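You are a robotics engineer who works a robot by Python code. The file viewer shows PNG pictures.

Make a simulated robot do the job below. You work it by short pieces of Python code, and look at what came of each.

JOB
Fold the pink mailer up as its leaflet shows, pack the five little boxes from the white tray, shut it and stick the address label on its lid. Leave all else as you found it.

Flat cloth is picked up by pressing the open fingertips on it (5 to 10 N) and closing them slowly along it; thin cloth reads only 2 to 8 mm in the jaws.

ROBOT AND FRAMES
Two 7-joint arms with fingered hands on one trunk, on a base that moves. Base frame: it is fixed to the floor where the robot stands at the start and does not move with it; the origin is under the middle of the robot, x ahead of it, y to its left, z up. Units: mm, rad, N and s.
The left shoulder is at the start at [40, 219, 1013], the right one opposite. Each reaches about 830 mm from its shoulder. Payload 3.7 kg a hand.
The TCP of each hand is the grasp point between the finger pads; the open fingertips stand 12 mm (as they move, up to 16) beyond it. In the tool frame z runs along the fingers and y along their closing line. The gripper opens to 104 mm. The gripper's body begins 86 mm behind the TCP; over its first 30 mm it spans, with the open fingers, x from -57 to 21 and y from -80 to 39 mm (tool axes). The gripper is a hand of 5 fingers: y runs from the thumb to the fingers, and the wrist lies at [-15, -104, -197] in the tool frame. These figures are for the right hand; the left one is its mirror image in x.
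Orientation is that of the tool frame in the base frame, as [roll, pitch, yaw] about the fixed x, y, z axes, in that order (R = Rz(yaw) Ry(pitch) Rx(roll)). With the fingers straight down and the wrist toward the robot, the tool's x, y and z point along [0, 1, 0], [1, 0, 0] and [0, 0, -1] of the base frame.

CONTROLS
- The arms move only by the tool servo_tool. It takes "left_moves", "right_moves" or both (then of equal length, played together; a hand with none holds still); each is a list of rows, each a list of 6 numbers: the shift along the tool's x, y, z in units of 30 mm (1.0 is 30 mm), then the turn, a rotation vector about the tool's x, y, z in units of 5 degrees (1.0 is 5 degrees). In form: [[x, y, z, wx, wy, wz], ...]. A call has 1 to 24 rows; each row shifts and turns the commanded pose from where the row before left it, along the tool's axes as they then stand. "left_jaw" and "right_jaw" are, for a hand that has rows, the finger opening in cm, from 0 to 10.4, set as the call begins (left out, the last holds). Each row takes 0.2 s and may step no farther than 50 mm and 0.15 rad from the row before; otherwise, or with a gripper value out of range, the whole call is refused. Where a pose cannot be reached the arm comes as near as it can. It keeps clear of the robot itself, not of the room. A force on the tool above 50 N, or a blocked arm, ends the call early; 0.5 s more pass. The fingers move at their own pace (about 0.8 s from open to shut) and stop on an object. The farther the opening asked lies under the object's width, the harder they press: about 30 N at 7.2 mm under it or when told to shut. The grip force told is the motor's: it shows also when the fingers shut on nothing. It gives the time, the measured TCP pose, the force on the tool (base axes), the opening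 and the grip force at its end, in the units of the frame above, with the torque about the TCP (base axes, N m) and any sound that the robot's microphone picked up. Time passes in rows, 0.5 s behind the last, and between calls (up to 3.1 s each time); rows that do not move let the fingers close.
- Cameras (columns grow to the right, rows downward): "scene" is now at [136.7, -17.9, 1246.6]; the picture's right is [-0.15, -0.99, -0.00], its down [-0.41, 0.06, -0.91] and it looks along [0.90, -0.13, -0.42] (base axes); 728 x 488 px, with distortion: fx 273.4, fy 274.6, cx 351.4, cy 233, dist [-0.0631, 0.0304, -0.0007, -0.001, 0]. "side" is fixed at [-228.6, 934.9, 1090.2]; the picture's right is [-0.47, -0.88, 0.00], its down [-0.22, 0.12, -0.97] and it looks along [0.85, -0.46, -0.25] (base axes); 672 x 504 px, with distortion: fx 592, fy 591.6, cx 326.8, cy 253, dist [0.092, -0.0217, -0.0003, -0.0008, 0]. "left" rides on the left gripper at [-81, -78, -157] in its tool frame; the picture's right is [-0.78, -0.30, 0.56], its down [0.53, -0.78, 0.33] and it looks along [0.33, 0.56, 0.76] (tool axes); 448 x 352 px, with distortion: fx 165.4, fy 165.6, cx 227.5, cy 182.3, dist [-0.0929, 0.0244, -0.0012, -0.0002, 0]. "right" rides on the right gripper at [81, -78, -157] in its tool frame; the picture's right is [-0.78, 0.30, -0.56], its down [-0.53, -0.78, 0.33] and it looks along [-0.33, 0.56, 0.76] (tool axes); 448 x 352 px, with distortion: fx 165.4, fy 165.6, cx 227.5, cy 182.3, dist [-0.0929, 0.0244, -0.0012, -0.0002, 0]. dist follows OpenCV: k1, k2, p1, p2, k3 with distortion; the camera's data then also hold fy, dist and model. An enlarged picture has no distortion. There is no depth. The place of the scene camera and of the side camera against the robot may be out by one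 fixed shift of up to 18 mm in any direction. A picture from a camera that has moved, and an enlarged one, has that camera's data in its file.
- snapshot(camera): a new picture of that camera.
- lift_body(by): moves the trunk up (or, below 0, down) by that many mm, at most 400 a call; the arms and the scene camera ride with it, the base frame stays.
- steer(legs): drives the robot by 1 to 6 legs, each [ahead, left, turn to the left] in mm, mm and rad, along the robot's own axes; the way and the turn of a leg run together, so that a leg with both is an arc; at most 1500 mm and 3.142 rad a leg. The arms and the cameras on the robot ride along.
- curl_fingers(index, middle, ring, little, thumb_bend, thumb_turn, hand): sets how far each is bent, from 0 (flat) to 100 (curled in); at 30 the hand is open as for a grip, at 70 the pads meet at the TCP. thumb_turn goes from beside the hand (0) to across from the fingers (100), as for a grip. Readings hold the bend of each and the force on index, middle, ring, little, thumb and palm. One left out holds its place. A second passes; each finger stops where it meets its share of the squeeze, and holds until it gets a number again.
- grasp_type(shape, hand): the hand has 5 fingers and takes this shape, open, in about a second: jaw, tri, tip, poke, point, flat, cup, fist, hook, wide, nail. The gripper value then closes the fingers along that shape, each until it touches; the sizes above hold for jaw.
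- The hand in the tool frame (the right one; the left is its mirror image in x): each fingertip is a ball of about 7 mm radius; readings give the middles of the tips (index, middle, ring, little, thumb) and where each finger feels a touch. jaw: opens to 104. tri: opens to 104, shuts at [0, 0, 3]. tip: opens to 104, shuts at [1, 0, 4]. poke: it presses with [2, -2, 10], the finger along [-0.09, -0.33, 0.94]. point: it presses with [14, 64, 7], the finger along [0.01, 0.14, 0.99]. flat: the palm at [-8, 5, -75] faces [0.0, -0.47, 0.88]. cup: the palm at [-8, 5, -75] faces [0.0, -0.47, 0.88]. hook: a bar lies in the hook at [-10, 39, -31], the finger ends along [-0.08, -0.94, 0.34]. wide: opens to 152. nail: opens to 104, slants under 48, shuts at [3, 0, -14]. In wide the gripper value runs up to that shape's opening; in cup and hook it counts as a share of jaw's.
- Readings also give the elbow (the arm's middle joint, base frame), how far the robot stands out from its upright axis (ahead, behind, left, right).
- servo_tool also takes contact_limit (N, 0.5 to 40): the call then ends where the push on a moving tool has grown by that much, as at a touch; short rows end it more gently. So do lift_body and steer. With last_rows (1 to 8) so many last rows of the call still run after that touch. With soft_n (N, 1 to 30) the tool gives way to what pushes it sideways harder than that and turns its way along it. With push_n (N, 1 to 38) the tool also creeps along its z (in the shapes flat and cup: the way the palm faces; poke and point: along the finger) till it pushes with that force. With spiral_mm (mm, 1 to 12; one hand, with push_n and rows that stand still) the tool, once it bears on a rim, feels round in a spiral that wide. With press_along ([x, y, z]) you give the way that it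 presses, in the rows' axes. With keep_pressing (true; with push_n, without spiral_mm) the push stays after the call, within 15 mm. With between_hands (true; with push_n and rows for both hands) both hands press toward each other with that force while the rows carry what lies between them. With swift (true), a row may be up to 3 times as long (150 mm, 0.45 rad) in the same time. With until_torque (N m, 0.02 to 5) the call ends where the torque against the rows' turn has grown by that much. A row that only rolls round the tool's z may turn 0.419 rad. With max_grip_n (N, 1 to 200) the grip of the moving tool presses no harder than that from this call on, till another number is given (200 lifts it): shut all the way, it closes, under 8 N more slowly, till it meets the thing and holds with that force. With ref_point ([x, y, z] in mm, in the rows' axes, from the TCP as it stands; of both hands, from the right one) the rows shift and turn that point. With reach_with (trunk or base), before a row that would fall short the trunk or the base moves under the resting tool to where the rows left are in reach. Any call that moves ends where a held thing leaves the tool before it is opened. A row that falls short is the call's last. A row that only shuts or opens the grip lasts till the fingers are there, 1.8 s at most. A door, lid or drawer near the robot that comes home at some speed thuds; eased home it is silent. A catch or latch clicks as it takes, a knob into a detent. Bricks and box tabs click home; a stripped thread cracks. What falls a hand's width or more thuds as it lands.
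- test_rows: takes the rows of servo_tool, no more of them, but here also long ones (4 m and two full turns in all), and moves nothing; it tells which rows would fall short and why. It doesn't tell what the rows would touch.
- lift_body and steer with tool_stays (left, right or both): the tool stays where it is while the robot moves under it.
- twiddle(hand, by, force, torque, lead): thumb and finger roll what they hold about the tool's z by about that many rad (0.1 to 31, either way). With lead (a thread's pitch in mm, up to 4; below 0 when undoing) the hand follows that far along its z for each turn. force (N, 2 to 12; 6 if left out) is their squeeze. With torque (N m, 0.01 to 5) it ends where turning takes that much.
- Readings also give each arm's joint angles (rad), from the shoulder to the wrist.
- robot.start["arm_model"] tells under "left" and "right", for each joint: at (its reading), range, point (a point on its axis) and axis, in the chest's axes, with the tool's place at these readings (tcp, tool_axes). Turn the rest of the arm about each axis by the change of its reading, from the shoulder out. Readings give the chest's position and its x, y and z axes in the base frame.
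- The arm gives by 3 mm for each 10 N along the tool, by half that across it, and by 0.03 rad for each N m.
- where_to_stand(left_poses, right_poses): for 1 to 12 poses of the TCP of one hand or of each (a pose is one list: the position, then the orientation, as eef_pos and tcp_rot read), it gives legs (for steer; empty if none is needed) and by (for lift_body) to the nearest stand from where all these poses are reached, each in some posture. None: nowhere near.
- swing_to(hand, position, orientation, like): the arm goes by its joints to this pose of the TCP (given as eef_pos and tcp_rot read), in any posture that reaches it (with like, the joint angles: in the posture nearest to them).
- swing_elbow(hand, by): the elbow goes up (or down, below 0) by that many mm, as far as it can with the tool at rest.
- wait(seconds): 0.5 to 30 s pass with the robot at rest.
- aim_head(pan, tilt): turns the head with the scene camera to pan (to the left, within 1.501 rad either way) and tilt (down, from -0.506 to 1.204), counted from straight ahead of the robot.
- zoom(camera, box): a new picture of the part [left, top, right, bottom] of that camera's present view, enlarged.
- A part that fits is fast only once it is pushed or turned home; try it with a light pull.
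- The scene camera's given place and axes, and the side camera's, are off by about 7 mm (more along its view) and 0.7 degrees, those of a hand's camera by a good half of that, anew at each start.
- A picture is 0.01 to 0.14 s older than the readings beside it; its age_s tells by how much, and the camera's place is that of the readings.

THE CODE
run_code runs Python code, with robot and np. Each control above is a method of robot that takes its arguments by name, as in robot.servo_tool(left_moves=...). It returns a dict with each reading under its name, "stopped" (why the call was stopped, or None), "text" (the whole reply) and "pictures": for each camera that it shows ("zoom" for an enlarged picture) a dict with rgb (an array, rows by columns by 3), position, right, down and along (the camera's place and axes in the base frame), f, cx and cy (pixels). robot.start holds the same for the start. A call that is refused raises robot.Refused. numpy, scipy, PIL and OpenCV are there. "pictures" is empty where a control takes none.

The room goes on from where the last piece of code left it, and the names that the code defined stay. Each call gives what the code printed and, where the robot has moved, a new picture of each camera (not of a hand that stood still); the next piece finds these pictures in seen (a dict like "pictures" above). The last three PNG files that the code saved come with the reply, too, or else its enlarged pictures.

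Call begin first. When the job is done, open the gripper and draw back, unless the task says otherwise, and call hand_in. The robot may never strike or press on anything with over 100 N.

Request:
begin()

```text
The code runs in /workdir/runs/start0.
time: 0.0
left_eef_pos: [470.0, 134.4, 1041.1]
left_tcp_rot: [-3.139, -0.001, 1.571]
left_contact_force: [-0.1, -0.2, 0.4]
left_wrist_torque: [0.01, -0.01, -0.01]
left_width: 103.8
left_finger_force: 0.1
left_shape: jaw
left_bend: [30.0, 30.0, 30.0, 30.0, 30.0, 97.0]
left_finger forces: [0.1, 0.0, 0.0, 0.1, 0.1, 0.1]
left_fingertips: [[-5.6, 57.9, 3.0], [10.7, 58.5, 4.0], [28.5, 61.2, 0.5], [42.3, 56.6, -18.6], [-0.4, -58.4, 2.2]]
left_joint angles: [1.845, 0.641, -1.131, 1.841, -1.81, 1.845, -2.039]
left_elbow: [293.6, 393.2, 1092.5]
right_eef_pos: [473.7, -275.9, 1018.1]
right_tcp_rot: [-3.139, -0.001, 1.571]
right_contact_force: [-0.4, -0.5, 0.6]
right_wrist_torque: [0.0, 0.01, 0.01]
right_width: 104.0
right_finger_force: 0.1
right_shape: jaw
right_bend: [30.0, 30.0, 30.0, 30.0, 30.0, 97.0]
right_finger forces: [0.1, 0.0, 0.0, 0.0, 0.0, 0.0]
right_fingertips: [[5.7, 58.3, 3.3], [-11.1, 59.1, 4.5], [-27.9, 59.5, 0.4], [-43.1, 56.7, -19.0], [-0.4, -58.7, 2.4]]
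right_joint angles: [1.496, 0.913, -0.728, 1.876, -1.916, 1.902, -2.419]
right_elbow: [245.0, -462.0, 1010.2]
trunk travel left (down, up): [-250.0, 221.0]
robot x, y, heading: [0.1, 3.8, -0.003]
stands out: [551.0, 419.0, 467.0, 542.0]
chest position: [2.2, -0.1, 1011.6]
chest axes: [[1.0, 0.0, -0.0016], [0.0, 1.0, 0.0006], [0.0016, -0.0006, 1.0]]
head pan, tilt: [-0.148, 0.429]
at 0 s; pictures: scene, right, left, side
```

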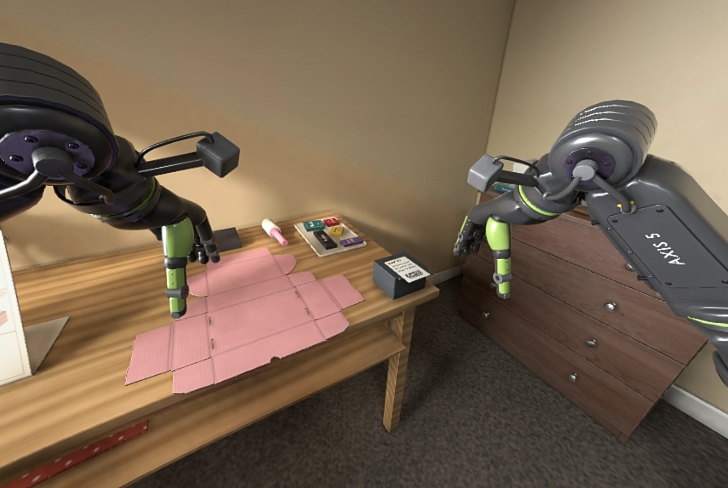

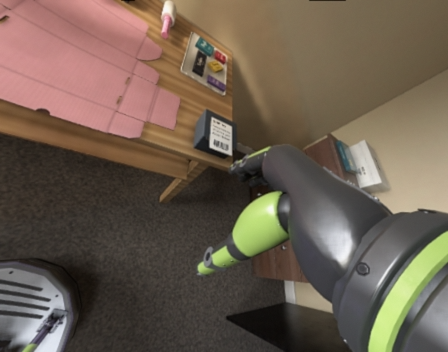

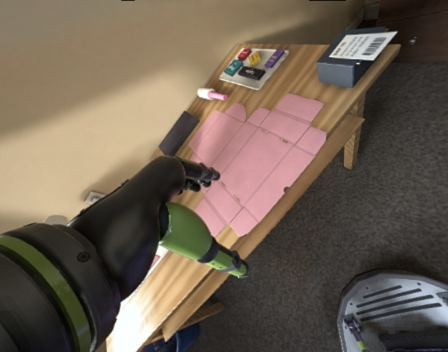

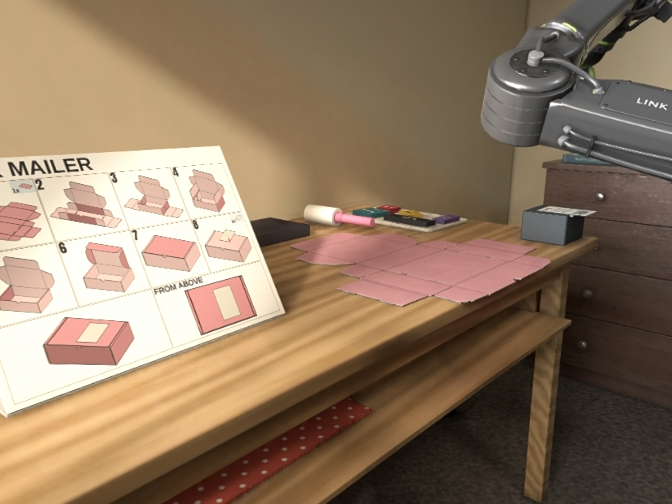

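```python
import time
print(robot.start.keys())
print(robot.start['arm_model'])
from PIL import Image
def save(p,name): Image.fromarray(p['rgb']).save(name)
r=robot.zoom(camera='side',box=[0,140,150,290]); save(r['pictures']['zoom'],'a.png'); print(r['text'])
r=robot.zoom(camera='side',box=[130,140,280,290]); save(r['pictures']['zoom'],'b.png')
r=robot.zoom(camera='scene',box=[110,200,450,410]); save(r['pictures']['zoom'],'c.png')
print({k:v for k,v in r['pictures']['zoom'].items() if k!='rgb'})
```

```text
dict_keys(['stopped', 'text', 'time', 'left_eef_pos', 'left_tcp_rot', 'left_contact_force', 'left_wrist_torque', 'left_width', 'left_finger_force', 'left_shape', 'left_bend', 'left_finger forces', 'left_fingertips', 'left_joint angles', 'left_elbow', 'right_eef_pos', 'right_tcp_rot', 'right_contact_force', 'right_wrist_torque', 'right_width', 'right_finger_force', 'right_shape', 'right_bend', 'right_finger forces', 'right_fingertips', 'right_joint angles', 'right_elbow', 'trunk travel left (down, up)', 'robot x, y, heading', 'stands out', 'chest position', 'chest axes', 'head pan, tilt', 'pictures', 'arm_model'])
{'left': {'at': [1.84499, 0.63984, -1.13132, 1.84185, -1.80903, 1.84499, -2.03837], 'range': [[-1.15192, 2.96706], [-0.40143, 2.56563], [-2.56563, 2.56563], [0.03491, 2.51327], [-2.86234, 2.86234], [-2.00713, 2.00713], [-3.00197, 3.00197]], 'point': [[38.4, 151.2, 0.6], [38.4, 219.7, 0.5], [111.9, 276.6, 21.3], [291.3, 394.7, 80.8], [325.5, 321.8, 132.8], [361.9, 150.8, 228.0], [395.1, 150.8, 184.2]], 'axis': [[0.0, -1.0, 0.0006], [-0.2723, 0.0006, 0.9622], [-0.7718, -0.5973, -0.218], [0.4908, -0.3417, -0.8014], [-0.1828, 0.859, -0.4782], [0.712, 0.4511, 0.5382], [-0.6032, 0.0005, 0.7976]], 'slides': [False, False, False, False, False, False, False], 'tcp':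 [466.7, 135.7, 31.0], 'tool_axes': [[-0.0001, 1.0, -0.0006], [1.0, 0.0001, 0.0017], [0.0017, -0.0006, -1.0]]}, 'right': {'at': [1.49645, 0.91228, -0.7278, 1.87623, -1.91724, 1.90223, -2.41815], 'range': [[-1.15192, 2.96706], [-0.40143, 2.56563], [-2.56563, 2.56563], [0.03491, 2.51327], [-2.86234, 2.86234], [-2.00713, 2.00713], [-3.00197, 3.00197]], 'point': [[38.4, -150.0, 0.7], [38.4, -218.5, 0.8], [96.5, -293.8, -3.4], [243.6, -461.3, 0.9], [293.3, -415.2, 68.7], [366.7, -290.5, 205.4], [399.9, -290.5, 161.5]], 'axis': [[0.0, -1.0, 0.0006], [-0.0728, -0.0006, -0.9973], [0.6103, -0.7909, -0.0441], [-0.5405, -0.4565, 0.7067], [0.3688, 0.6264, 0.6867], [-0.5277, 0.7493, -0.4001], [0.6035, -0.0007, -0.7973]], 'slides': [False, False, False, False, False, False, False], 'tcp': [471.6, -275.7, 8.3], 'tool_axes': [[0.0001, 1.0, -0.0008], [1.0, -0.0001, 0.0021], [0.0021, -0.0008, -1.0]]}}
3.41 times; it has an f, cx and cy of its own
{'position': array([ 136.7,  -17.9, 1246.6]), 'right': array([-1.474e-01, -9.891e-01, -4.000e-04]), 'down': array([-0.413 ,  0.0619, -0.9086]), 'along': array([ 0.8987, -0.1338, -0.4176]), 'f': 567.9, 'cx': 516.8, 'cy': 88.5, 'age_s': 0.028}
at 0 s; pictures: a.png, b.png, c.png
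```

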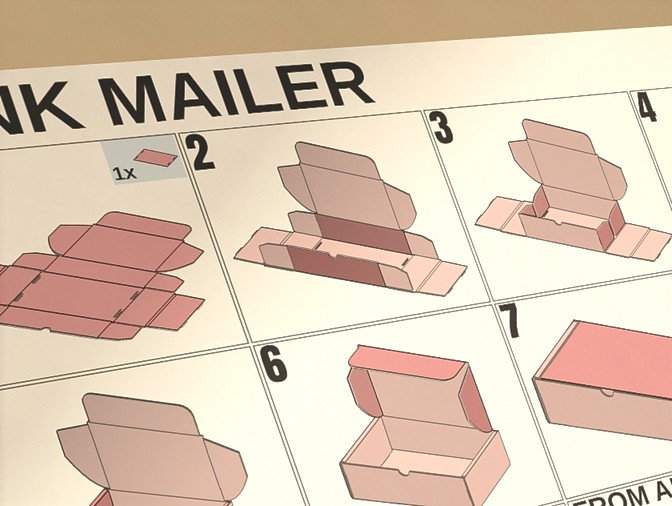

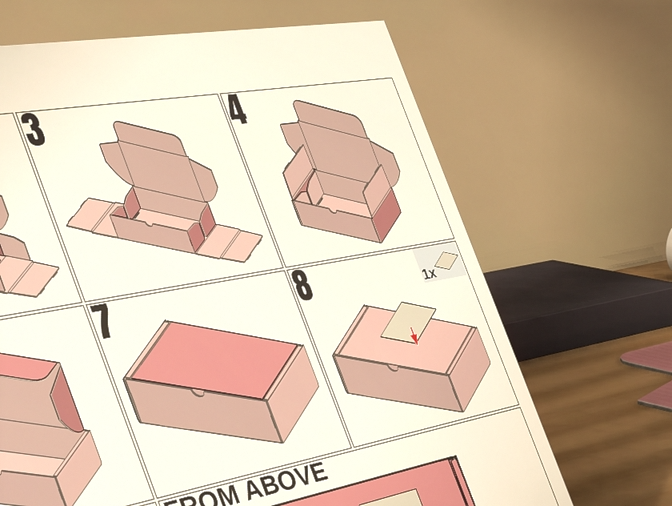

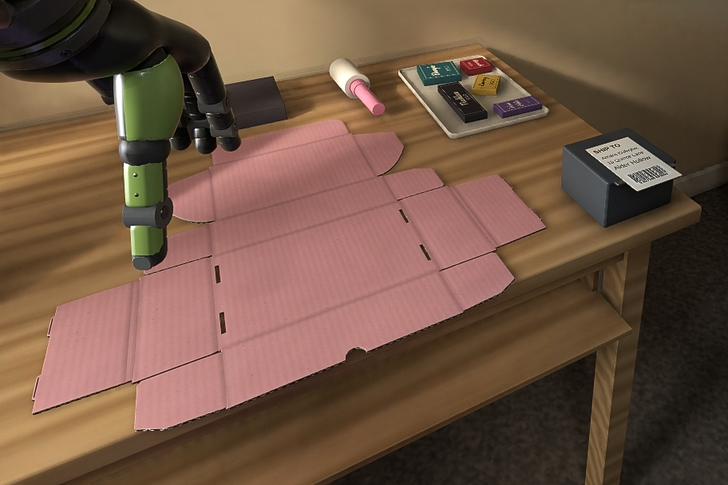

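```python
r=robot.zoom(camera='side',box=[0,230,150,342]); save(r['pictures']['zoom'],'a.png')
r=robot.zoom(camera='side',box=[140,250,290,362]); save(r['pictures']['zoom'],'b.png')
r=robot.zoom(camera='side',box=[0,290,170,417]); save(r['pictures']['zoom'],'c.png')
```

```text
at 0 s; pictures: a.png, b.png, c.png
```

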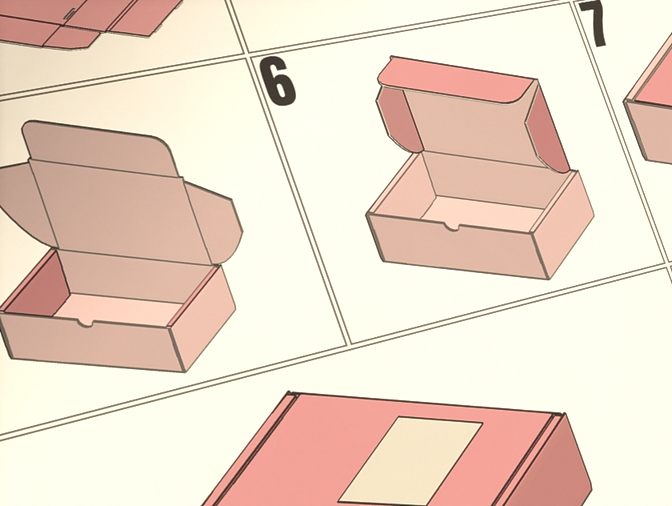

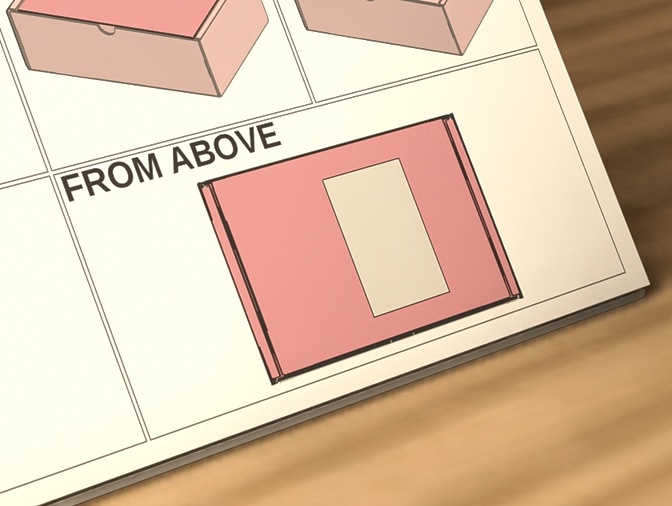

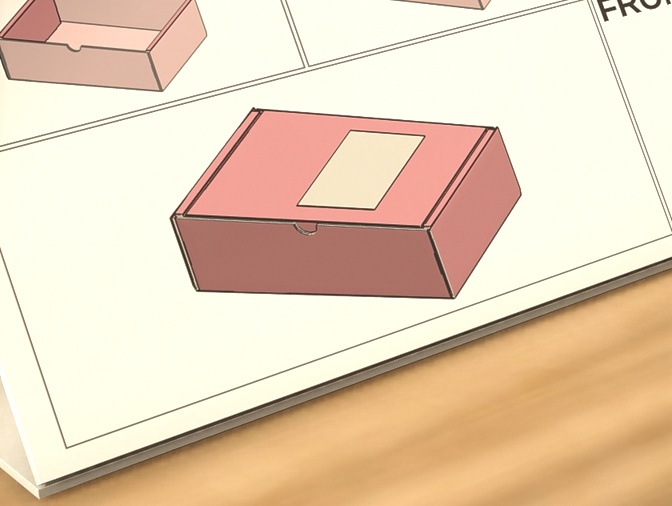

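```python
r=robot.zoom(camera='side',box=[230,170,480,340]); save(r['pictures']['zoom'],'a.png')
r=robot.zoom(camera='side',box=[500,175,620,265]); save(r['pictures']['zoom'],'b.png')
r=robot.zoom(camera='scene',box=[255,195,385,282]); save(r['pictures']['zoom'],'c.png')
```

```text
at 0 s; pictures: a.png, b.png, c.png
```

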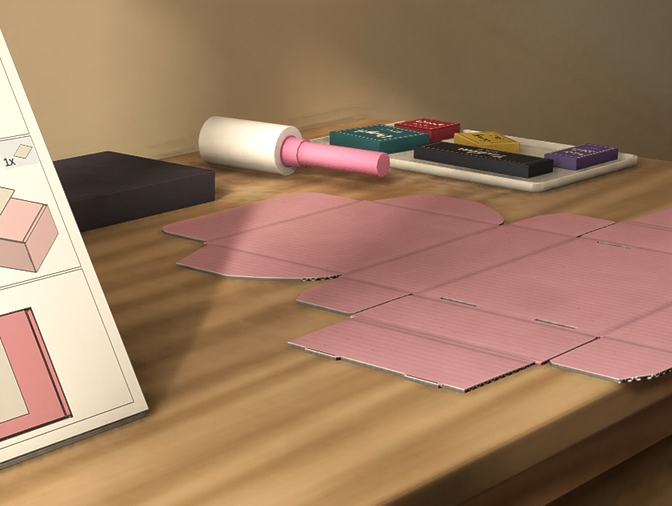

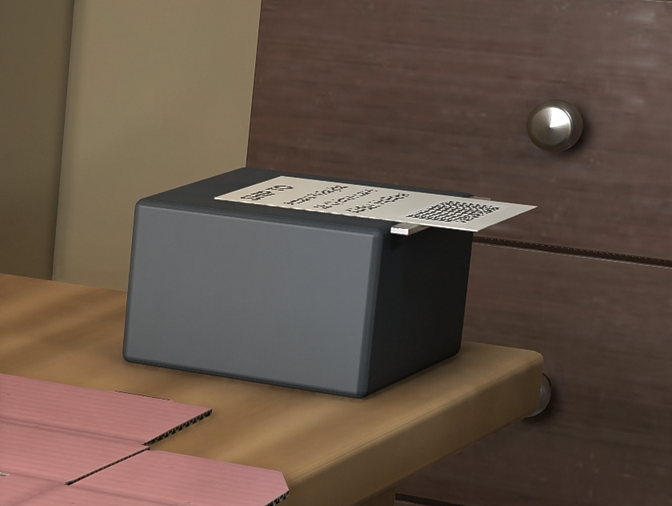

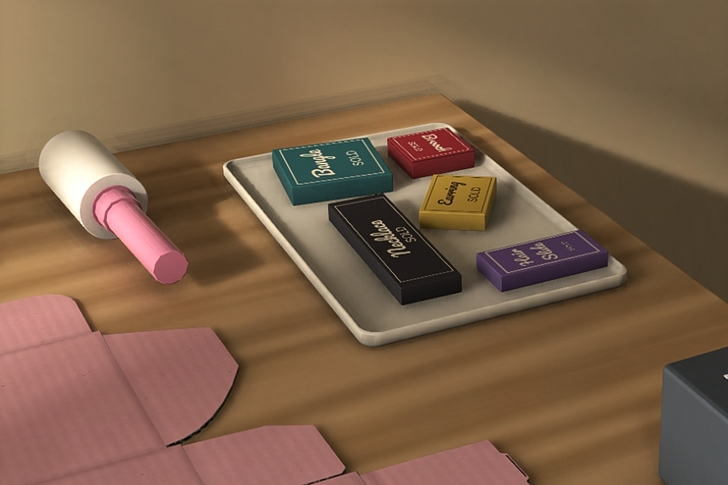

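```python
import cv2, json
from scipy.spatial.transform import Rotation as Rot
np.set_printoptions(precision=2,suppress=True,linewidth=160)
for k,p in robot.start['pictures'].items(): print(k,{a:b for a,b in p.items() if a!='rgb'})
def Kd(p):
    K=np.array([[p['f'],0,p['cx']],[0,p.get('fy',p['f']),p['cy']],[0,0,1.]])
    d=np.array(p.get('dist',[0,0,0,0,0]),float)
    return K,d
def Rc(p):
    M=np.array([p['right'],p['down'],p['along']],float)
    u,s,vt=np.linalg.svd(M); return u@vt
def ray(p,uv):
    K,d=Kd(p)
    n=cv2.undistortPointsIter(np.array([[uv]],float),K,d,None,None,(3,100,1e-9))[0,0]
    v=Rc(p).T@np.array([n[0],n[1],1.]); return np.array(p['position'],float),v/np.linalg.norm(v)
def onz(p,uv,z):
    o,v=ray(p,uv); return o+v*(z-o[2])/v[2]
def proj(p,X):
    K,d=Kd(p); X=np.atleast_2d(np.array(X,float))
    Xc=(X-np.array(p['position']))@Rc(p).T
    return cv2.projectPoints(Xc.reshape(-1,1,3),np.zeros(3),np.zeros(3),K,d)[0].reshape(-1,2)
def tri(*obs):
    A=np.zeros((3,3));b=np.zeros(3);rs=[]
    for p,uv in obs:
        o,v=ray(p,uv);M=np.eye(3)-np.outer(v,v);A+=M;b+=M@o;rs.append((o,M))
    X=np.linalg.solve(A,b); return X,[round(float(np.linalg.norm(M@(X-o))),1) for o,M in rs]
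S=robot.start['pictures']
zs=robot.zoom(camera='scene',box=[110,200,450,410])['pictures']['zoom']
zd=robot.zoom(camera='side',box=[230,170,480,340])['pictures']['zoom']
print(tri((zs,(33,414)),(zd,(466,390))))
print(tri((zs,(57,306)),(zd,(289,343))))
print(tri((zs,(218,274)),(zd,(458,302))))
print(tri((zs,(222,323)),(zd,(556,323))))
print(tri((zs,(403,215)),(zd,(614,244))))
print(tri((S['scene'],(439,289)),(S['side'],(598,240))))
```

```text
scene {'position': array([ 136.7,  -17.9, 1246.6]), 'right': array([-0.15, -0.99, -0.  ]), 'down': array([-0.41,  0.06, -0.91]), 'along': array([ 0.9 , -0.13, -0.42]), 'f': 273.4, 'cx': 351.4, 'cy': 233.0, 'fy': 274.6, 'dist': array([-0.06,  0.03, -0.  , -0.  ,  0.  ]), 'model': 'radial', 'age_s': 0.028}
right {'position': array([ 396.6, -196.4, 1176.8]), 'right': array([ 0.29, -0.78,  0.56]), 'down': array([-0.78, -0.53, -0.33]), 'along': array([ 0.56, -0.33, -0.76]), 'f': 165.4, 'cx': 227.5, 'cy': 182.3, 'fy': 165.6, 'dist': array([-0.09,  0.02, -0.  , -0.  ,  0.  ]), 'model': 'radial', 'age_s': 0.02}
left {'position': array([ 392.9,   53.5, 1197.5]), 'right': array([-0.3 , -0.78, -0.56]), 'down': array([-0.78,  0.53, -0.33]), 'along': array([ 0.55,  0.34, -0.76]), 'f': 165.4, 'cx': 227.5, 'cy': 182.3, 'fy': 165.6, 'dist': array([-0.09,  0.02, -0.  , -0.  ,  0.  ]), 'model': 'radial', 'age_s': 0.02}
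side {'position': array([-228.6,  934.9, 1090.2]), 'right': array([-0.47, -0.88,  0.  ]), 'down': array([-0.22,  0.12, -0.97]), 'along': array([ 0.85, -0.46, -0.25]), 'f': 592.0, 'cx': 326.8, 'cy': 253.0, 'fy': 591.6, 'dist': array([ 0.09, -0.02, -0.  , -0.  ,  0.  ]), 'model': 'radial', 'age_s': 0.047}
(array([550.1 , 373.13, 751.73]), [1.7, 1.7])
(array([687.46, 424.73, 752.62]), [3.1, 3.1])
(array([717.29, 262.67, 750.87]), [2.3, 2.3])
(array([636.74, 233.81, 751.71]), [1.8, 1.8])
(array([800.31,  43.29, 750.97]), [3.1, 3.1])
(array([ 775.57, -389.66,  736.18]), [5.0, 5.0])
at 0 s; pictures: 011_zoom.png, 012_zoom.png
```

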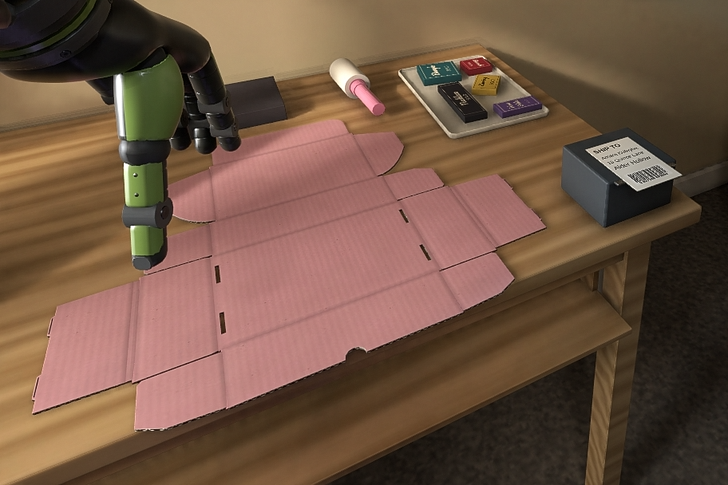

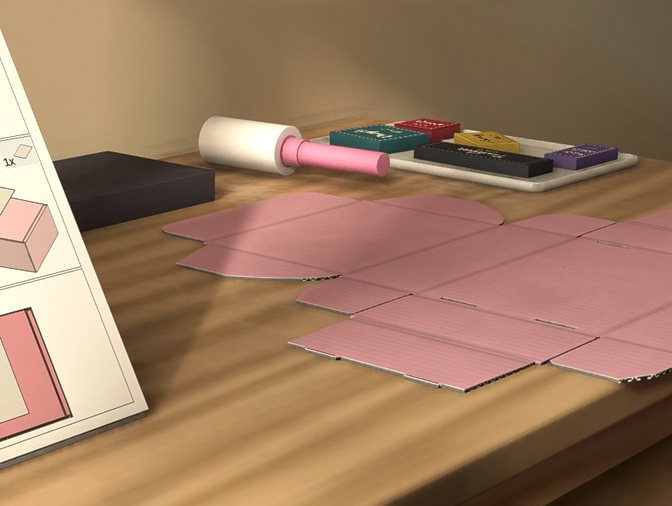

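```python
def ortho(p,z,xr,yr,s=1.0,T=None,grid=50):
    # picture: up = +x, left = +y ; T maps local to base
    xs=np.arange(xr[1],xr[0],-1/s); ys=np.arange(yr[1],yr[0],-1/s)
    X,Y=np.meshgrid(xs,ys,indexing='ij')
    P=np.stack([X,Y,np.full_like(X,z)],-1).reshape(-1,3)
    if T is not None: P=P@T[:3,:3].T+T[:3,3]
    uv=proj(p,P).reshape(X.shape+(2,)).astype(np.float32)
    im=cv2.remap(np.ascontiguousarray(p['rgb']),uv[...,0],uv[...,1],cv2.INTER_CUBIC)
    if grid:
        ov=im.copy()
        for x in np.arange(np.ceil(xr[0]/grid)*grid,xr[1],grid):
            r=int(round((xr[1]-x)*s)); cv2.line(ov,(0,r),(im.shape[1],r),(0,255,255),1); cv2.putText(im,str(int(x)),(2,r-2),0,0.4,(255,255,0),1); cv2.putText(ov,str(int(x)),(2,r-2),0,0.4,(255,255,0),1)
        for y in np.arange(np.ceil(yr[0]/grid)*grid,yr[1],grid):
            c=int(round((yr[1]-y)*s)); cv2.line(ov,(c,0),(c,im.shape[0]),(0,255,255),1); cv2.putText(im,str(int(y)),(c+2,12),0,0.4,(255,255,0),1); cv2.putText(ov,str(int(y)),(c+2,12),0,0.4,(255,255,0),1)
        im=cv2.addWeighted(im,0.8,ov,0.2,0)
    return im
def sv(im,name): Image.fromarray(im).save(name)
sv(ortho(zs,751,(400,1400),(-500,600),0.9,grid=100),'a.png')
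sv(ortho(S['scene'],751,(200,1400),(-600,1000),0.6,grid=100),'b.png')
```

```text
at 0 s; pictures: a.png, b.png
```

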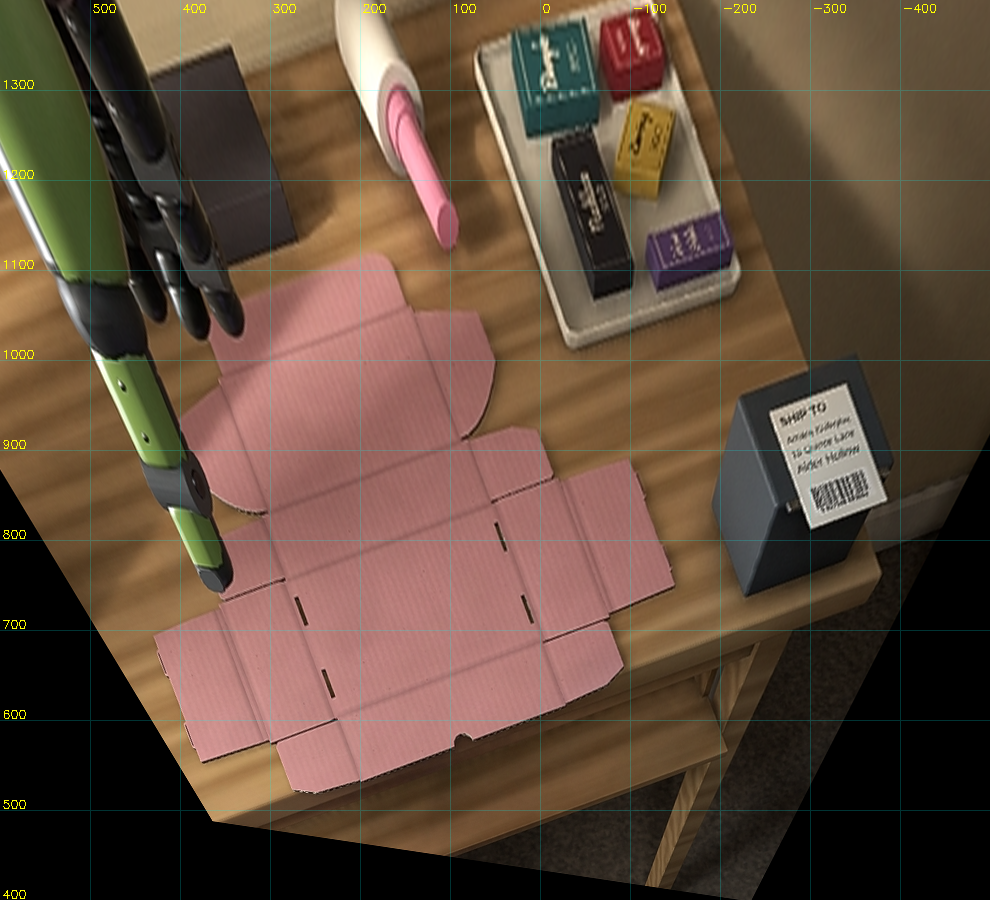

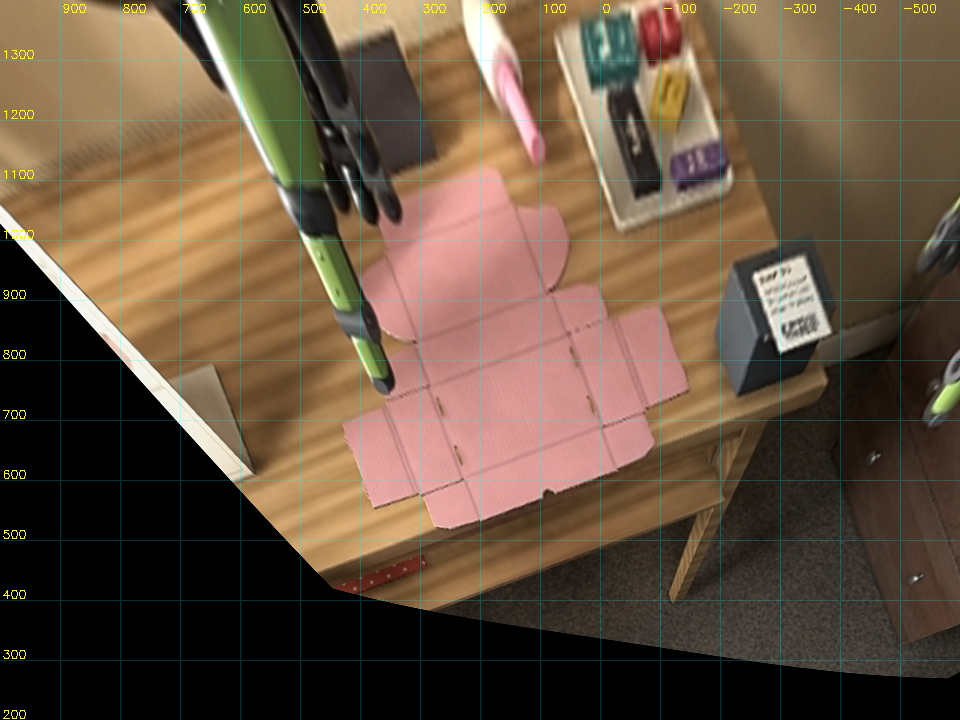

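```python
r=robot.aim_head(pan=0.3,tilt=1.2); print(r['text'])
p=robot.snapshot(camera='scene')['pictures']['scene']; save(p,'a.png')
r=robot.aim_head(pan=0.9,tilt=0.7)
p2=robot.snapshot(camera='scene')['pictures']['scene']; save(p2,'b.png')
for z in (100,200,300):
    print(onz(S['right'],(75,305),z),onz(S['right'],(60,268),z),onz(S['left'],(342,295),z),onz(S['left'],(380,270),z))
```

```text
time: 1.5
left_eef_pos: [470.2, 134.4, 1041.1]
left_tcp_rot: [-3.139, -0.003, 1.571]
left_contact_force: [0.4, 0.1, -0.4]
left_wrist_torque: [0.03, -0.01, 0.02]
left_width: 103.8
left_finger_force: 0.0
left_shape: jaw
left_bend: [30.0, 30.0, 30.0, 30.0, 30.0, 97.0]
left_finger forces: [0.0, 0.1, 0.1, 0.0, 0.0, 0.0]
left_fingertips: [[-5.6, 57.9, 3.0], [10.7, 58.5, 4.0], [28.5, 61.2, 0.5], [42.3, 56.6, -18.6], [-0.4, -58.4, 2.2]]
left_joint angles: [1.845, 0.639, -1.133, 1.84, -1.808, 1.845, -2.039]
left_elbow: [293.6, 393.2, 1092.5]
right_eef_pos: [473.7, -276.4, 1017.9]
right_tcp_rot: [-3.139, -0.002, 1.571]
right_contact_force: [0.1, 0.1, -0.7]
right_wrist_torque: [0.0, 0.02, 0.02]
right_width: 104.0
right_finger_force: 0.0
right_shape: jaw
right_bend: [30.0, 30.0, 30.0, 30.0, 30.0, 97.0]
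right_finger forces: [0.1, 0.0, 0.0, 0.1, 0.1, 0.1]
right_fingertips: [[5.7, 58.3, 3.3], [-11.1, 59.1, 4.5], [-27.9, 59.5, 0.4], [-43.1, 56.7, -19.0], [-0.4, -58.7, 2.4]]
right_joint angles: [1.496, 0.913, -0.728, 1.874, -1.916, 1.902, -2.419]
right_elbow: [245.0, -462.0, 1010.2]
trunk travel left (down, up): [-250.0, 221.0]
robot x, y, heading: [0.1, 3.8, -0.003]
stands out: [551.0, 419.0, 466.0, 542.0]
chest position: [2.2, -0.1, 1011.6]
chest axes: [[1.0, 0.0, -0.0015], [0.0, 1.0, 0.0006], [0.0015, -0.0006, 1.0]]
head pan, tilt: [0.3, 1.201]
[ 143.29 -184.49  100.  ] [251.01 -42.24 100.  ] [207.23 168.51 100.  ] [252.23 -44.14 100.  ]
[ 166.81 -185.59  200.  ] [264.53 -56.55 200.  ] [224.15 158.03 200.  ] [265.05 -35.25 200.  ]
[ 190.34 -186.7   300.  ] [278.05 -70.87 300.  ] [241.07 147.55 300.  ] [277.87 -26.35 300.  ]
at 3 s; pictures: scene, side, a.png, b.png
```

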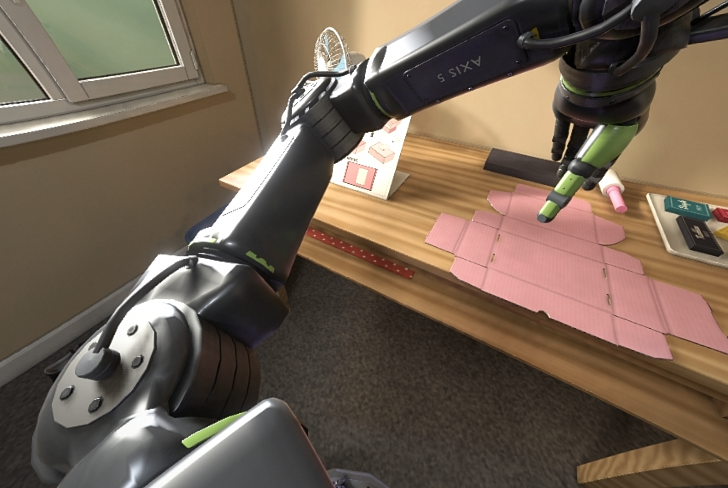

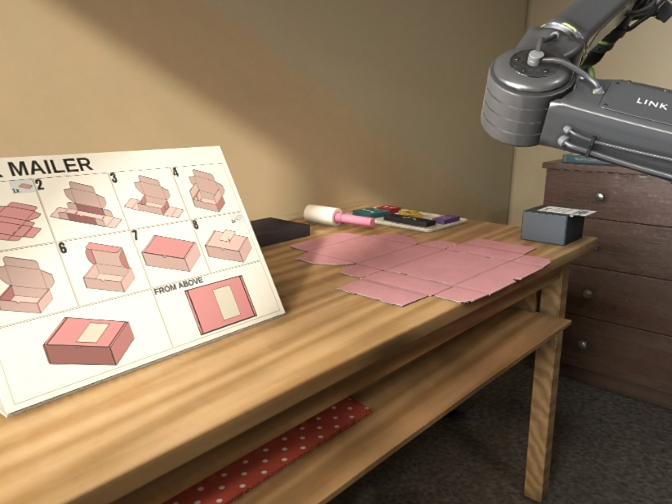

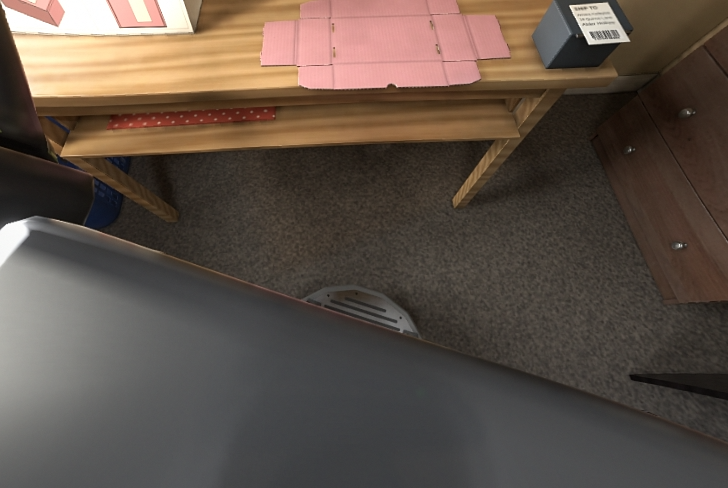

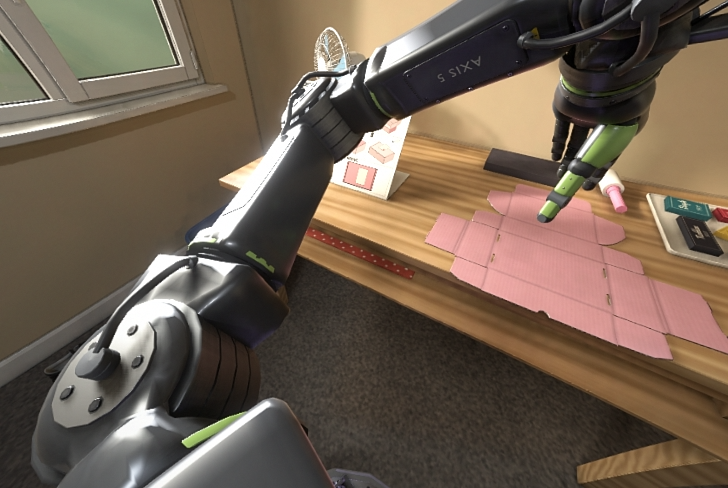

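```python
r=robot.steer(legs=[[0,0,0.343],[200,-107,0]])
print({k:r[k] for k in ('stopped','robot x, y, heading','chest position','left_eef_pos','right_eef_pos','stands out')})
r=robot.aim_head(pan=0,tilt=0.8)
```

```text
{'stopped': None, 'robot x, y, heading': [226.3, -40.9, 0.341], 'chest position': [228.0, -35.1, 1012.3], 'left_eef_pos': [623.2, 248.0, 1040.8], 'right_eef_pos': [765.7, -138.0, 1018.3], 'stands out': [551.0, 419.0, 467.0, 542.0]}
at 8 s; pictures: scene, right, left, side
```

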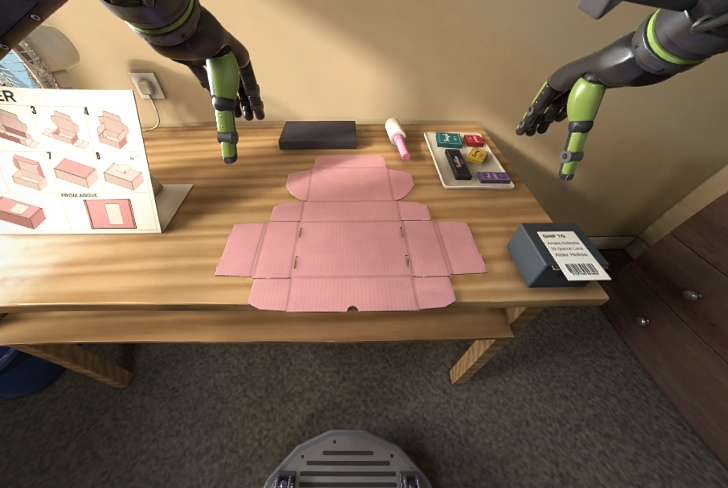

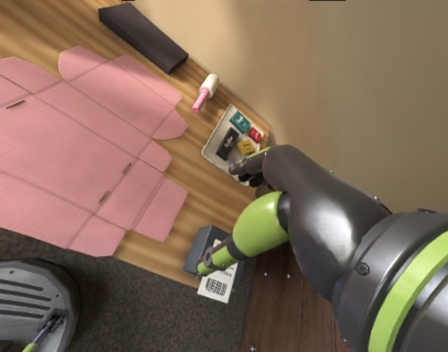

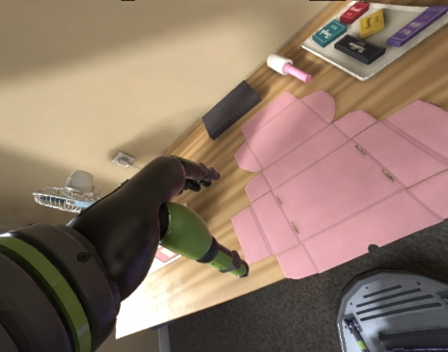

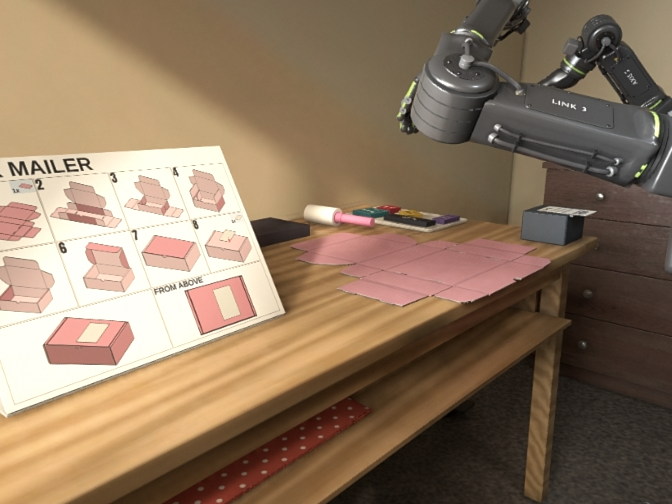

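```python
def zoom(cam,box): return robot.zoom(camera=cam,box=[int(b) for b in box])['pictures']['zoom']
def snap(cam): return robot.snapshot(camera=cam)['pictures'][cam]
def mkT(x,y,a,z=0):
    T=np.eye(4);T[:3,:3]=Rot.from_euler('z',a).as_matrix();T[:3,3]=[x,y,z];return T
W=mkT(720,143,0.341,750)   # work frame
z1=zoom('scene',[205,135,495,329])
Z0=z1
sv(ortho(z1,1,(-200,420),(-330,330),1.6,T=W,grid=50),'a.png')
save(zoom('scene',[0,85,170,240]),'b.png')
save(z1,'c.png')
```

```text
at 8 s; pictures: a.png, b.png, c.png
```

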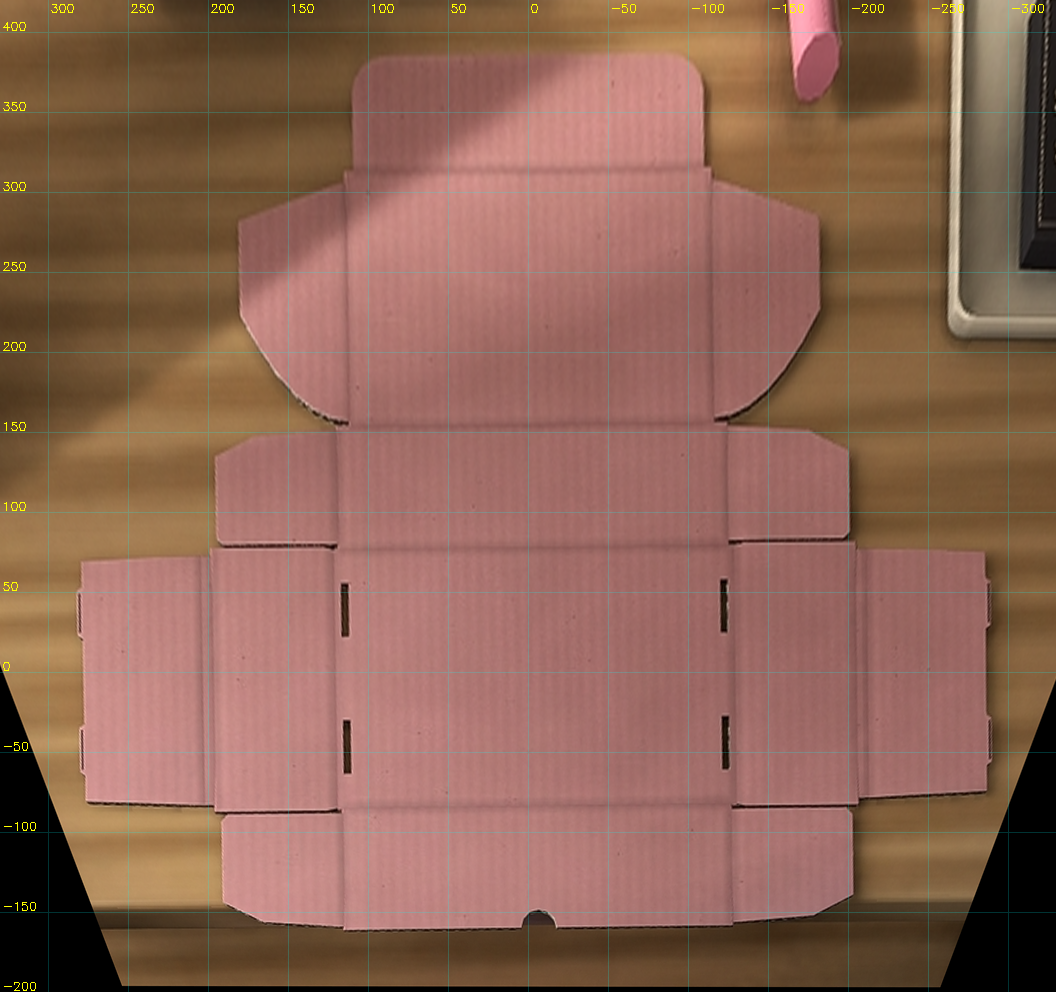

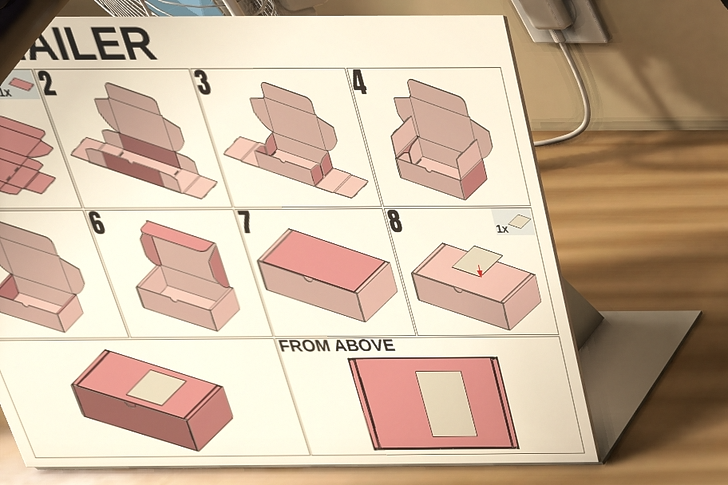

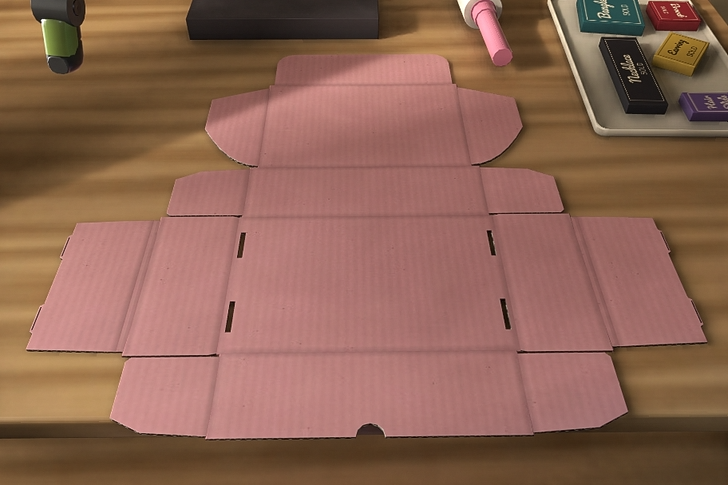

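```python
save(zoom('side',[330,240,442,324]),'a.png')
save(zoom('side',[420,240,560,320]),'b.png')
save(zoom('side',[280,215,392,299]),'c.png')
```

```text
at 8 s; pictures: a.png, b.png, c.png
```

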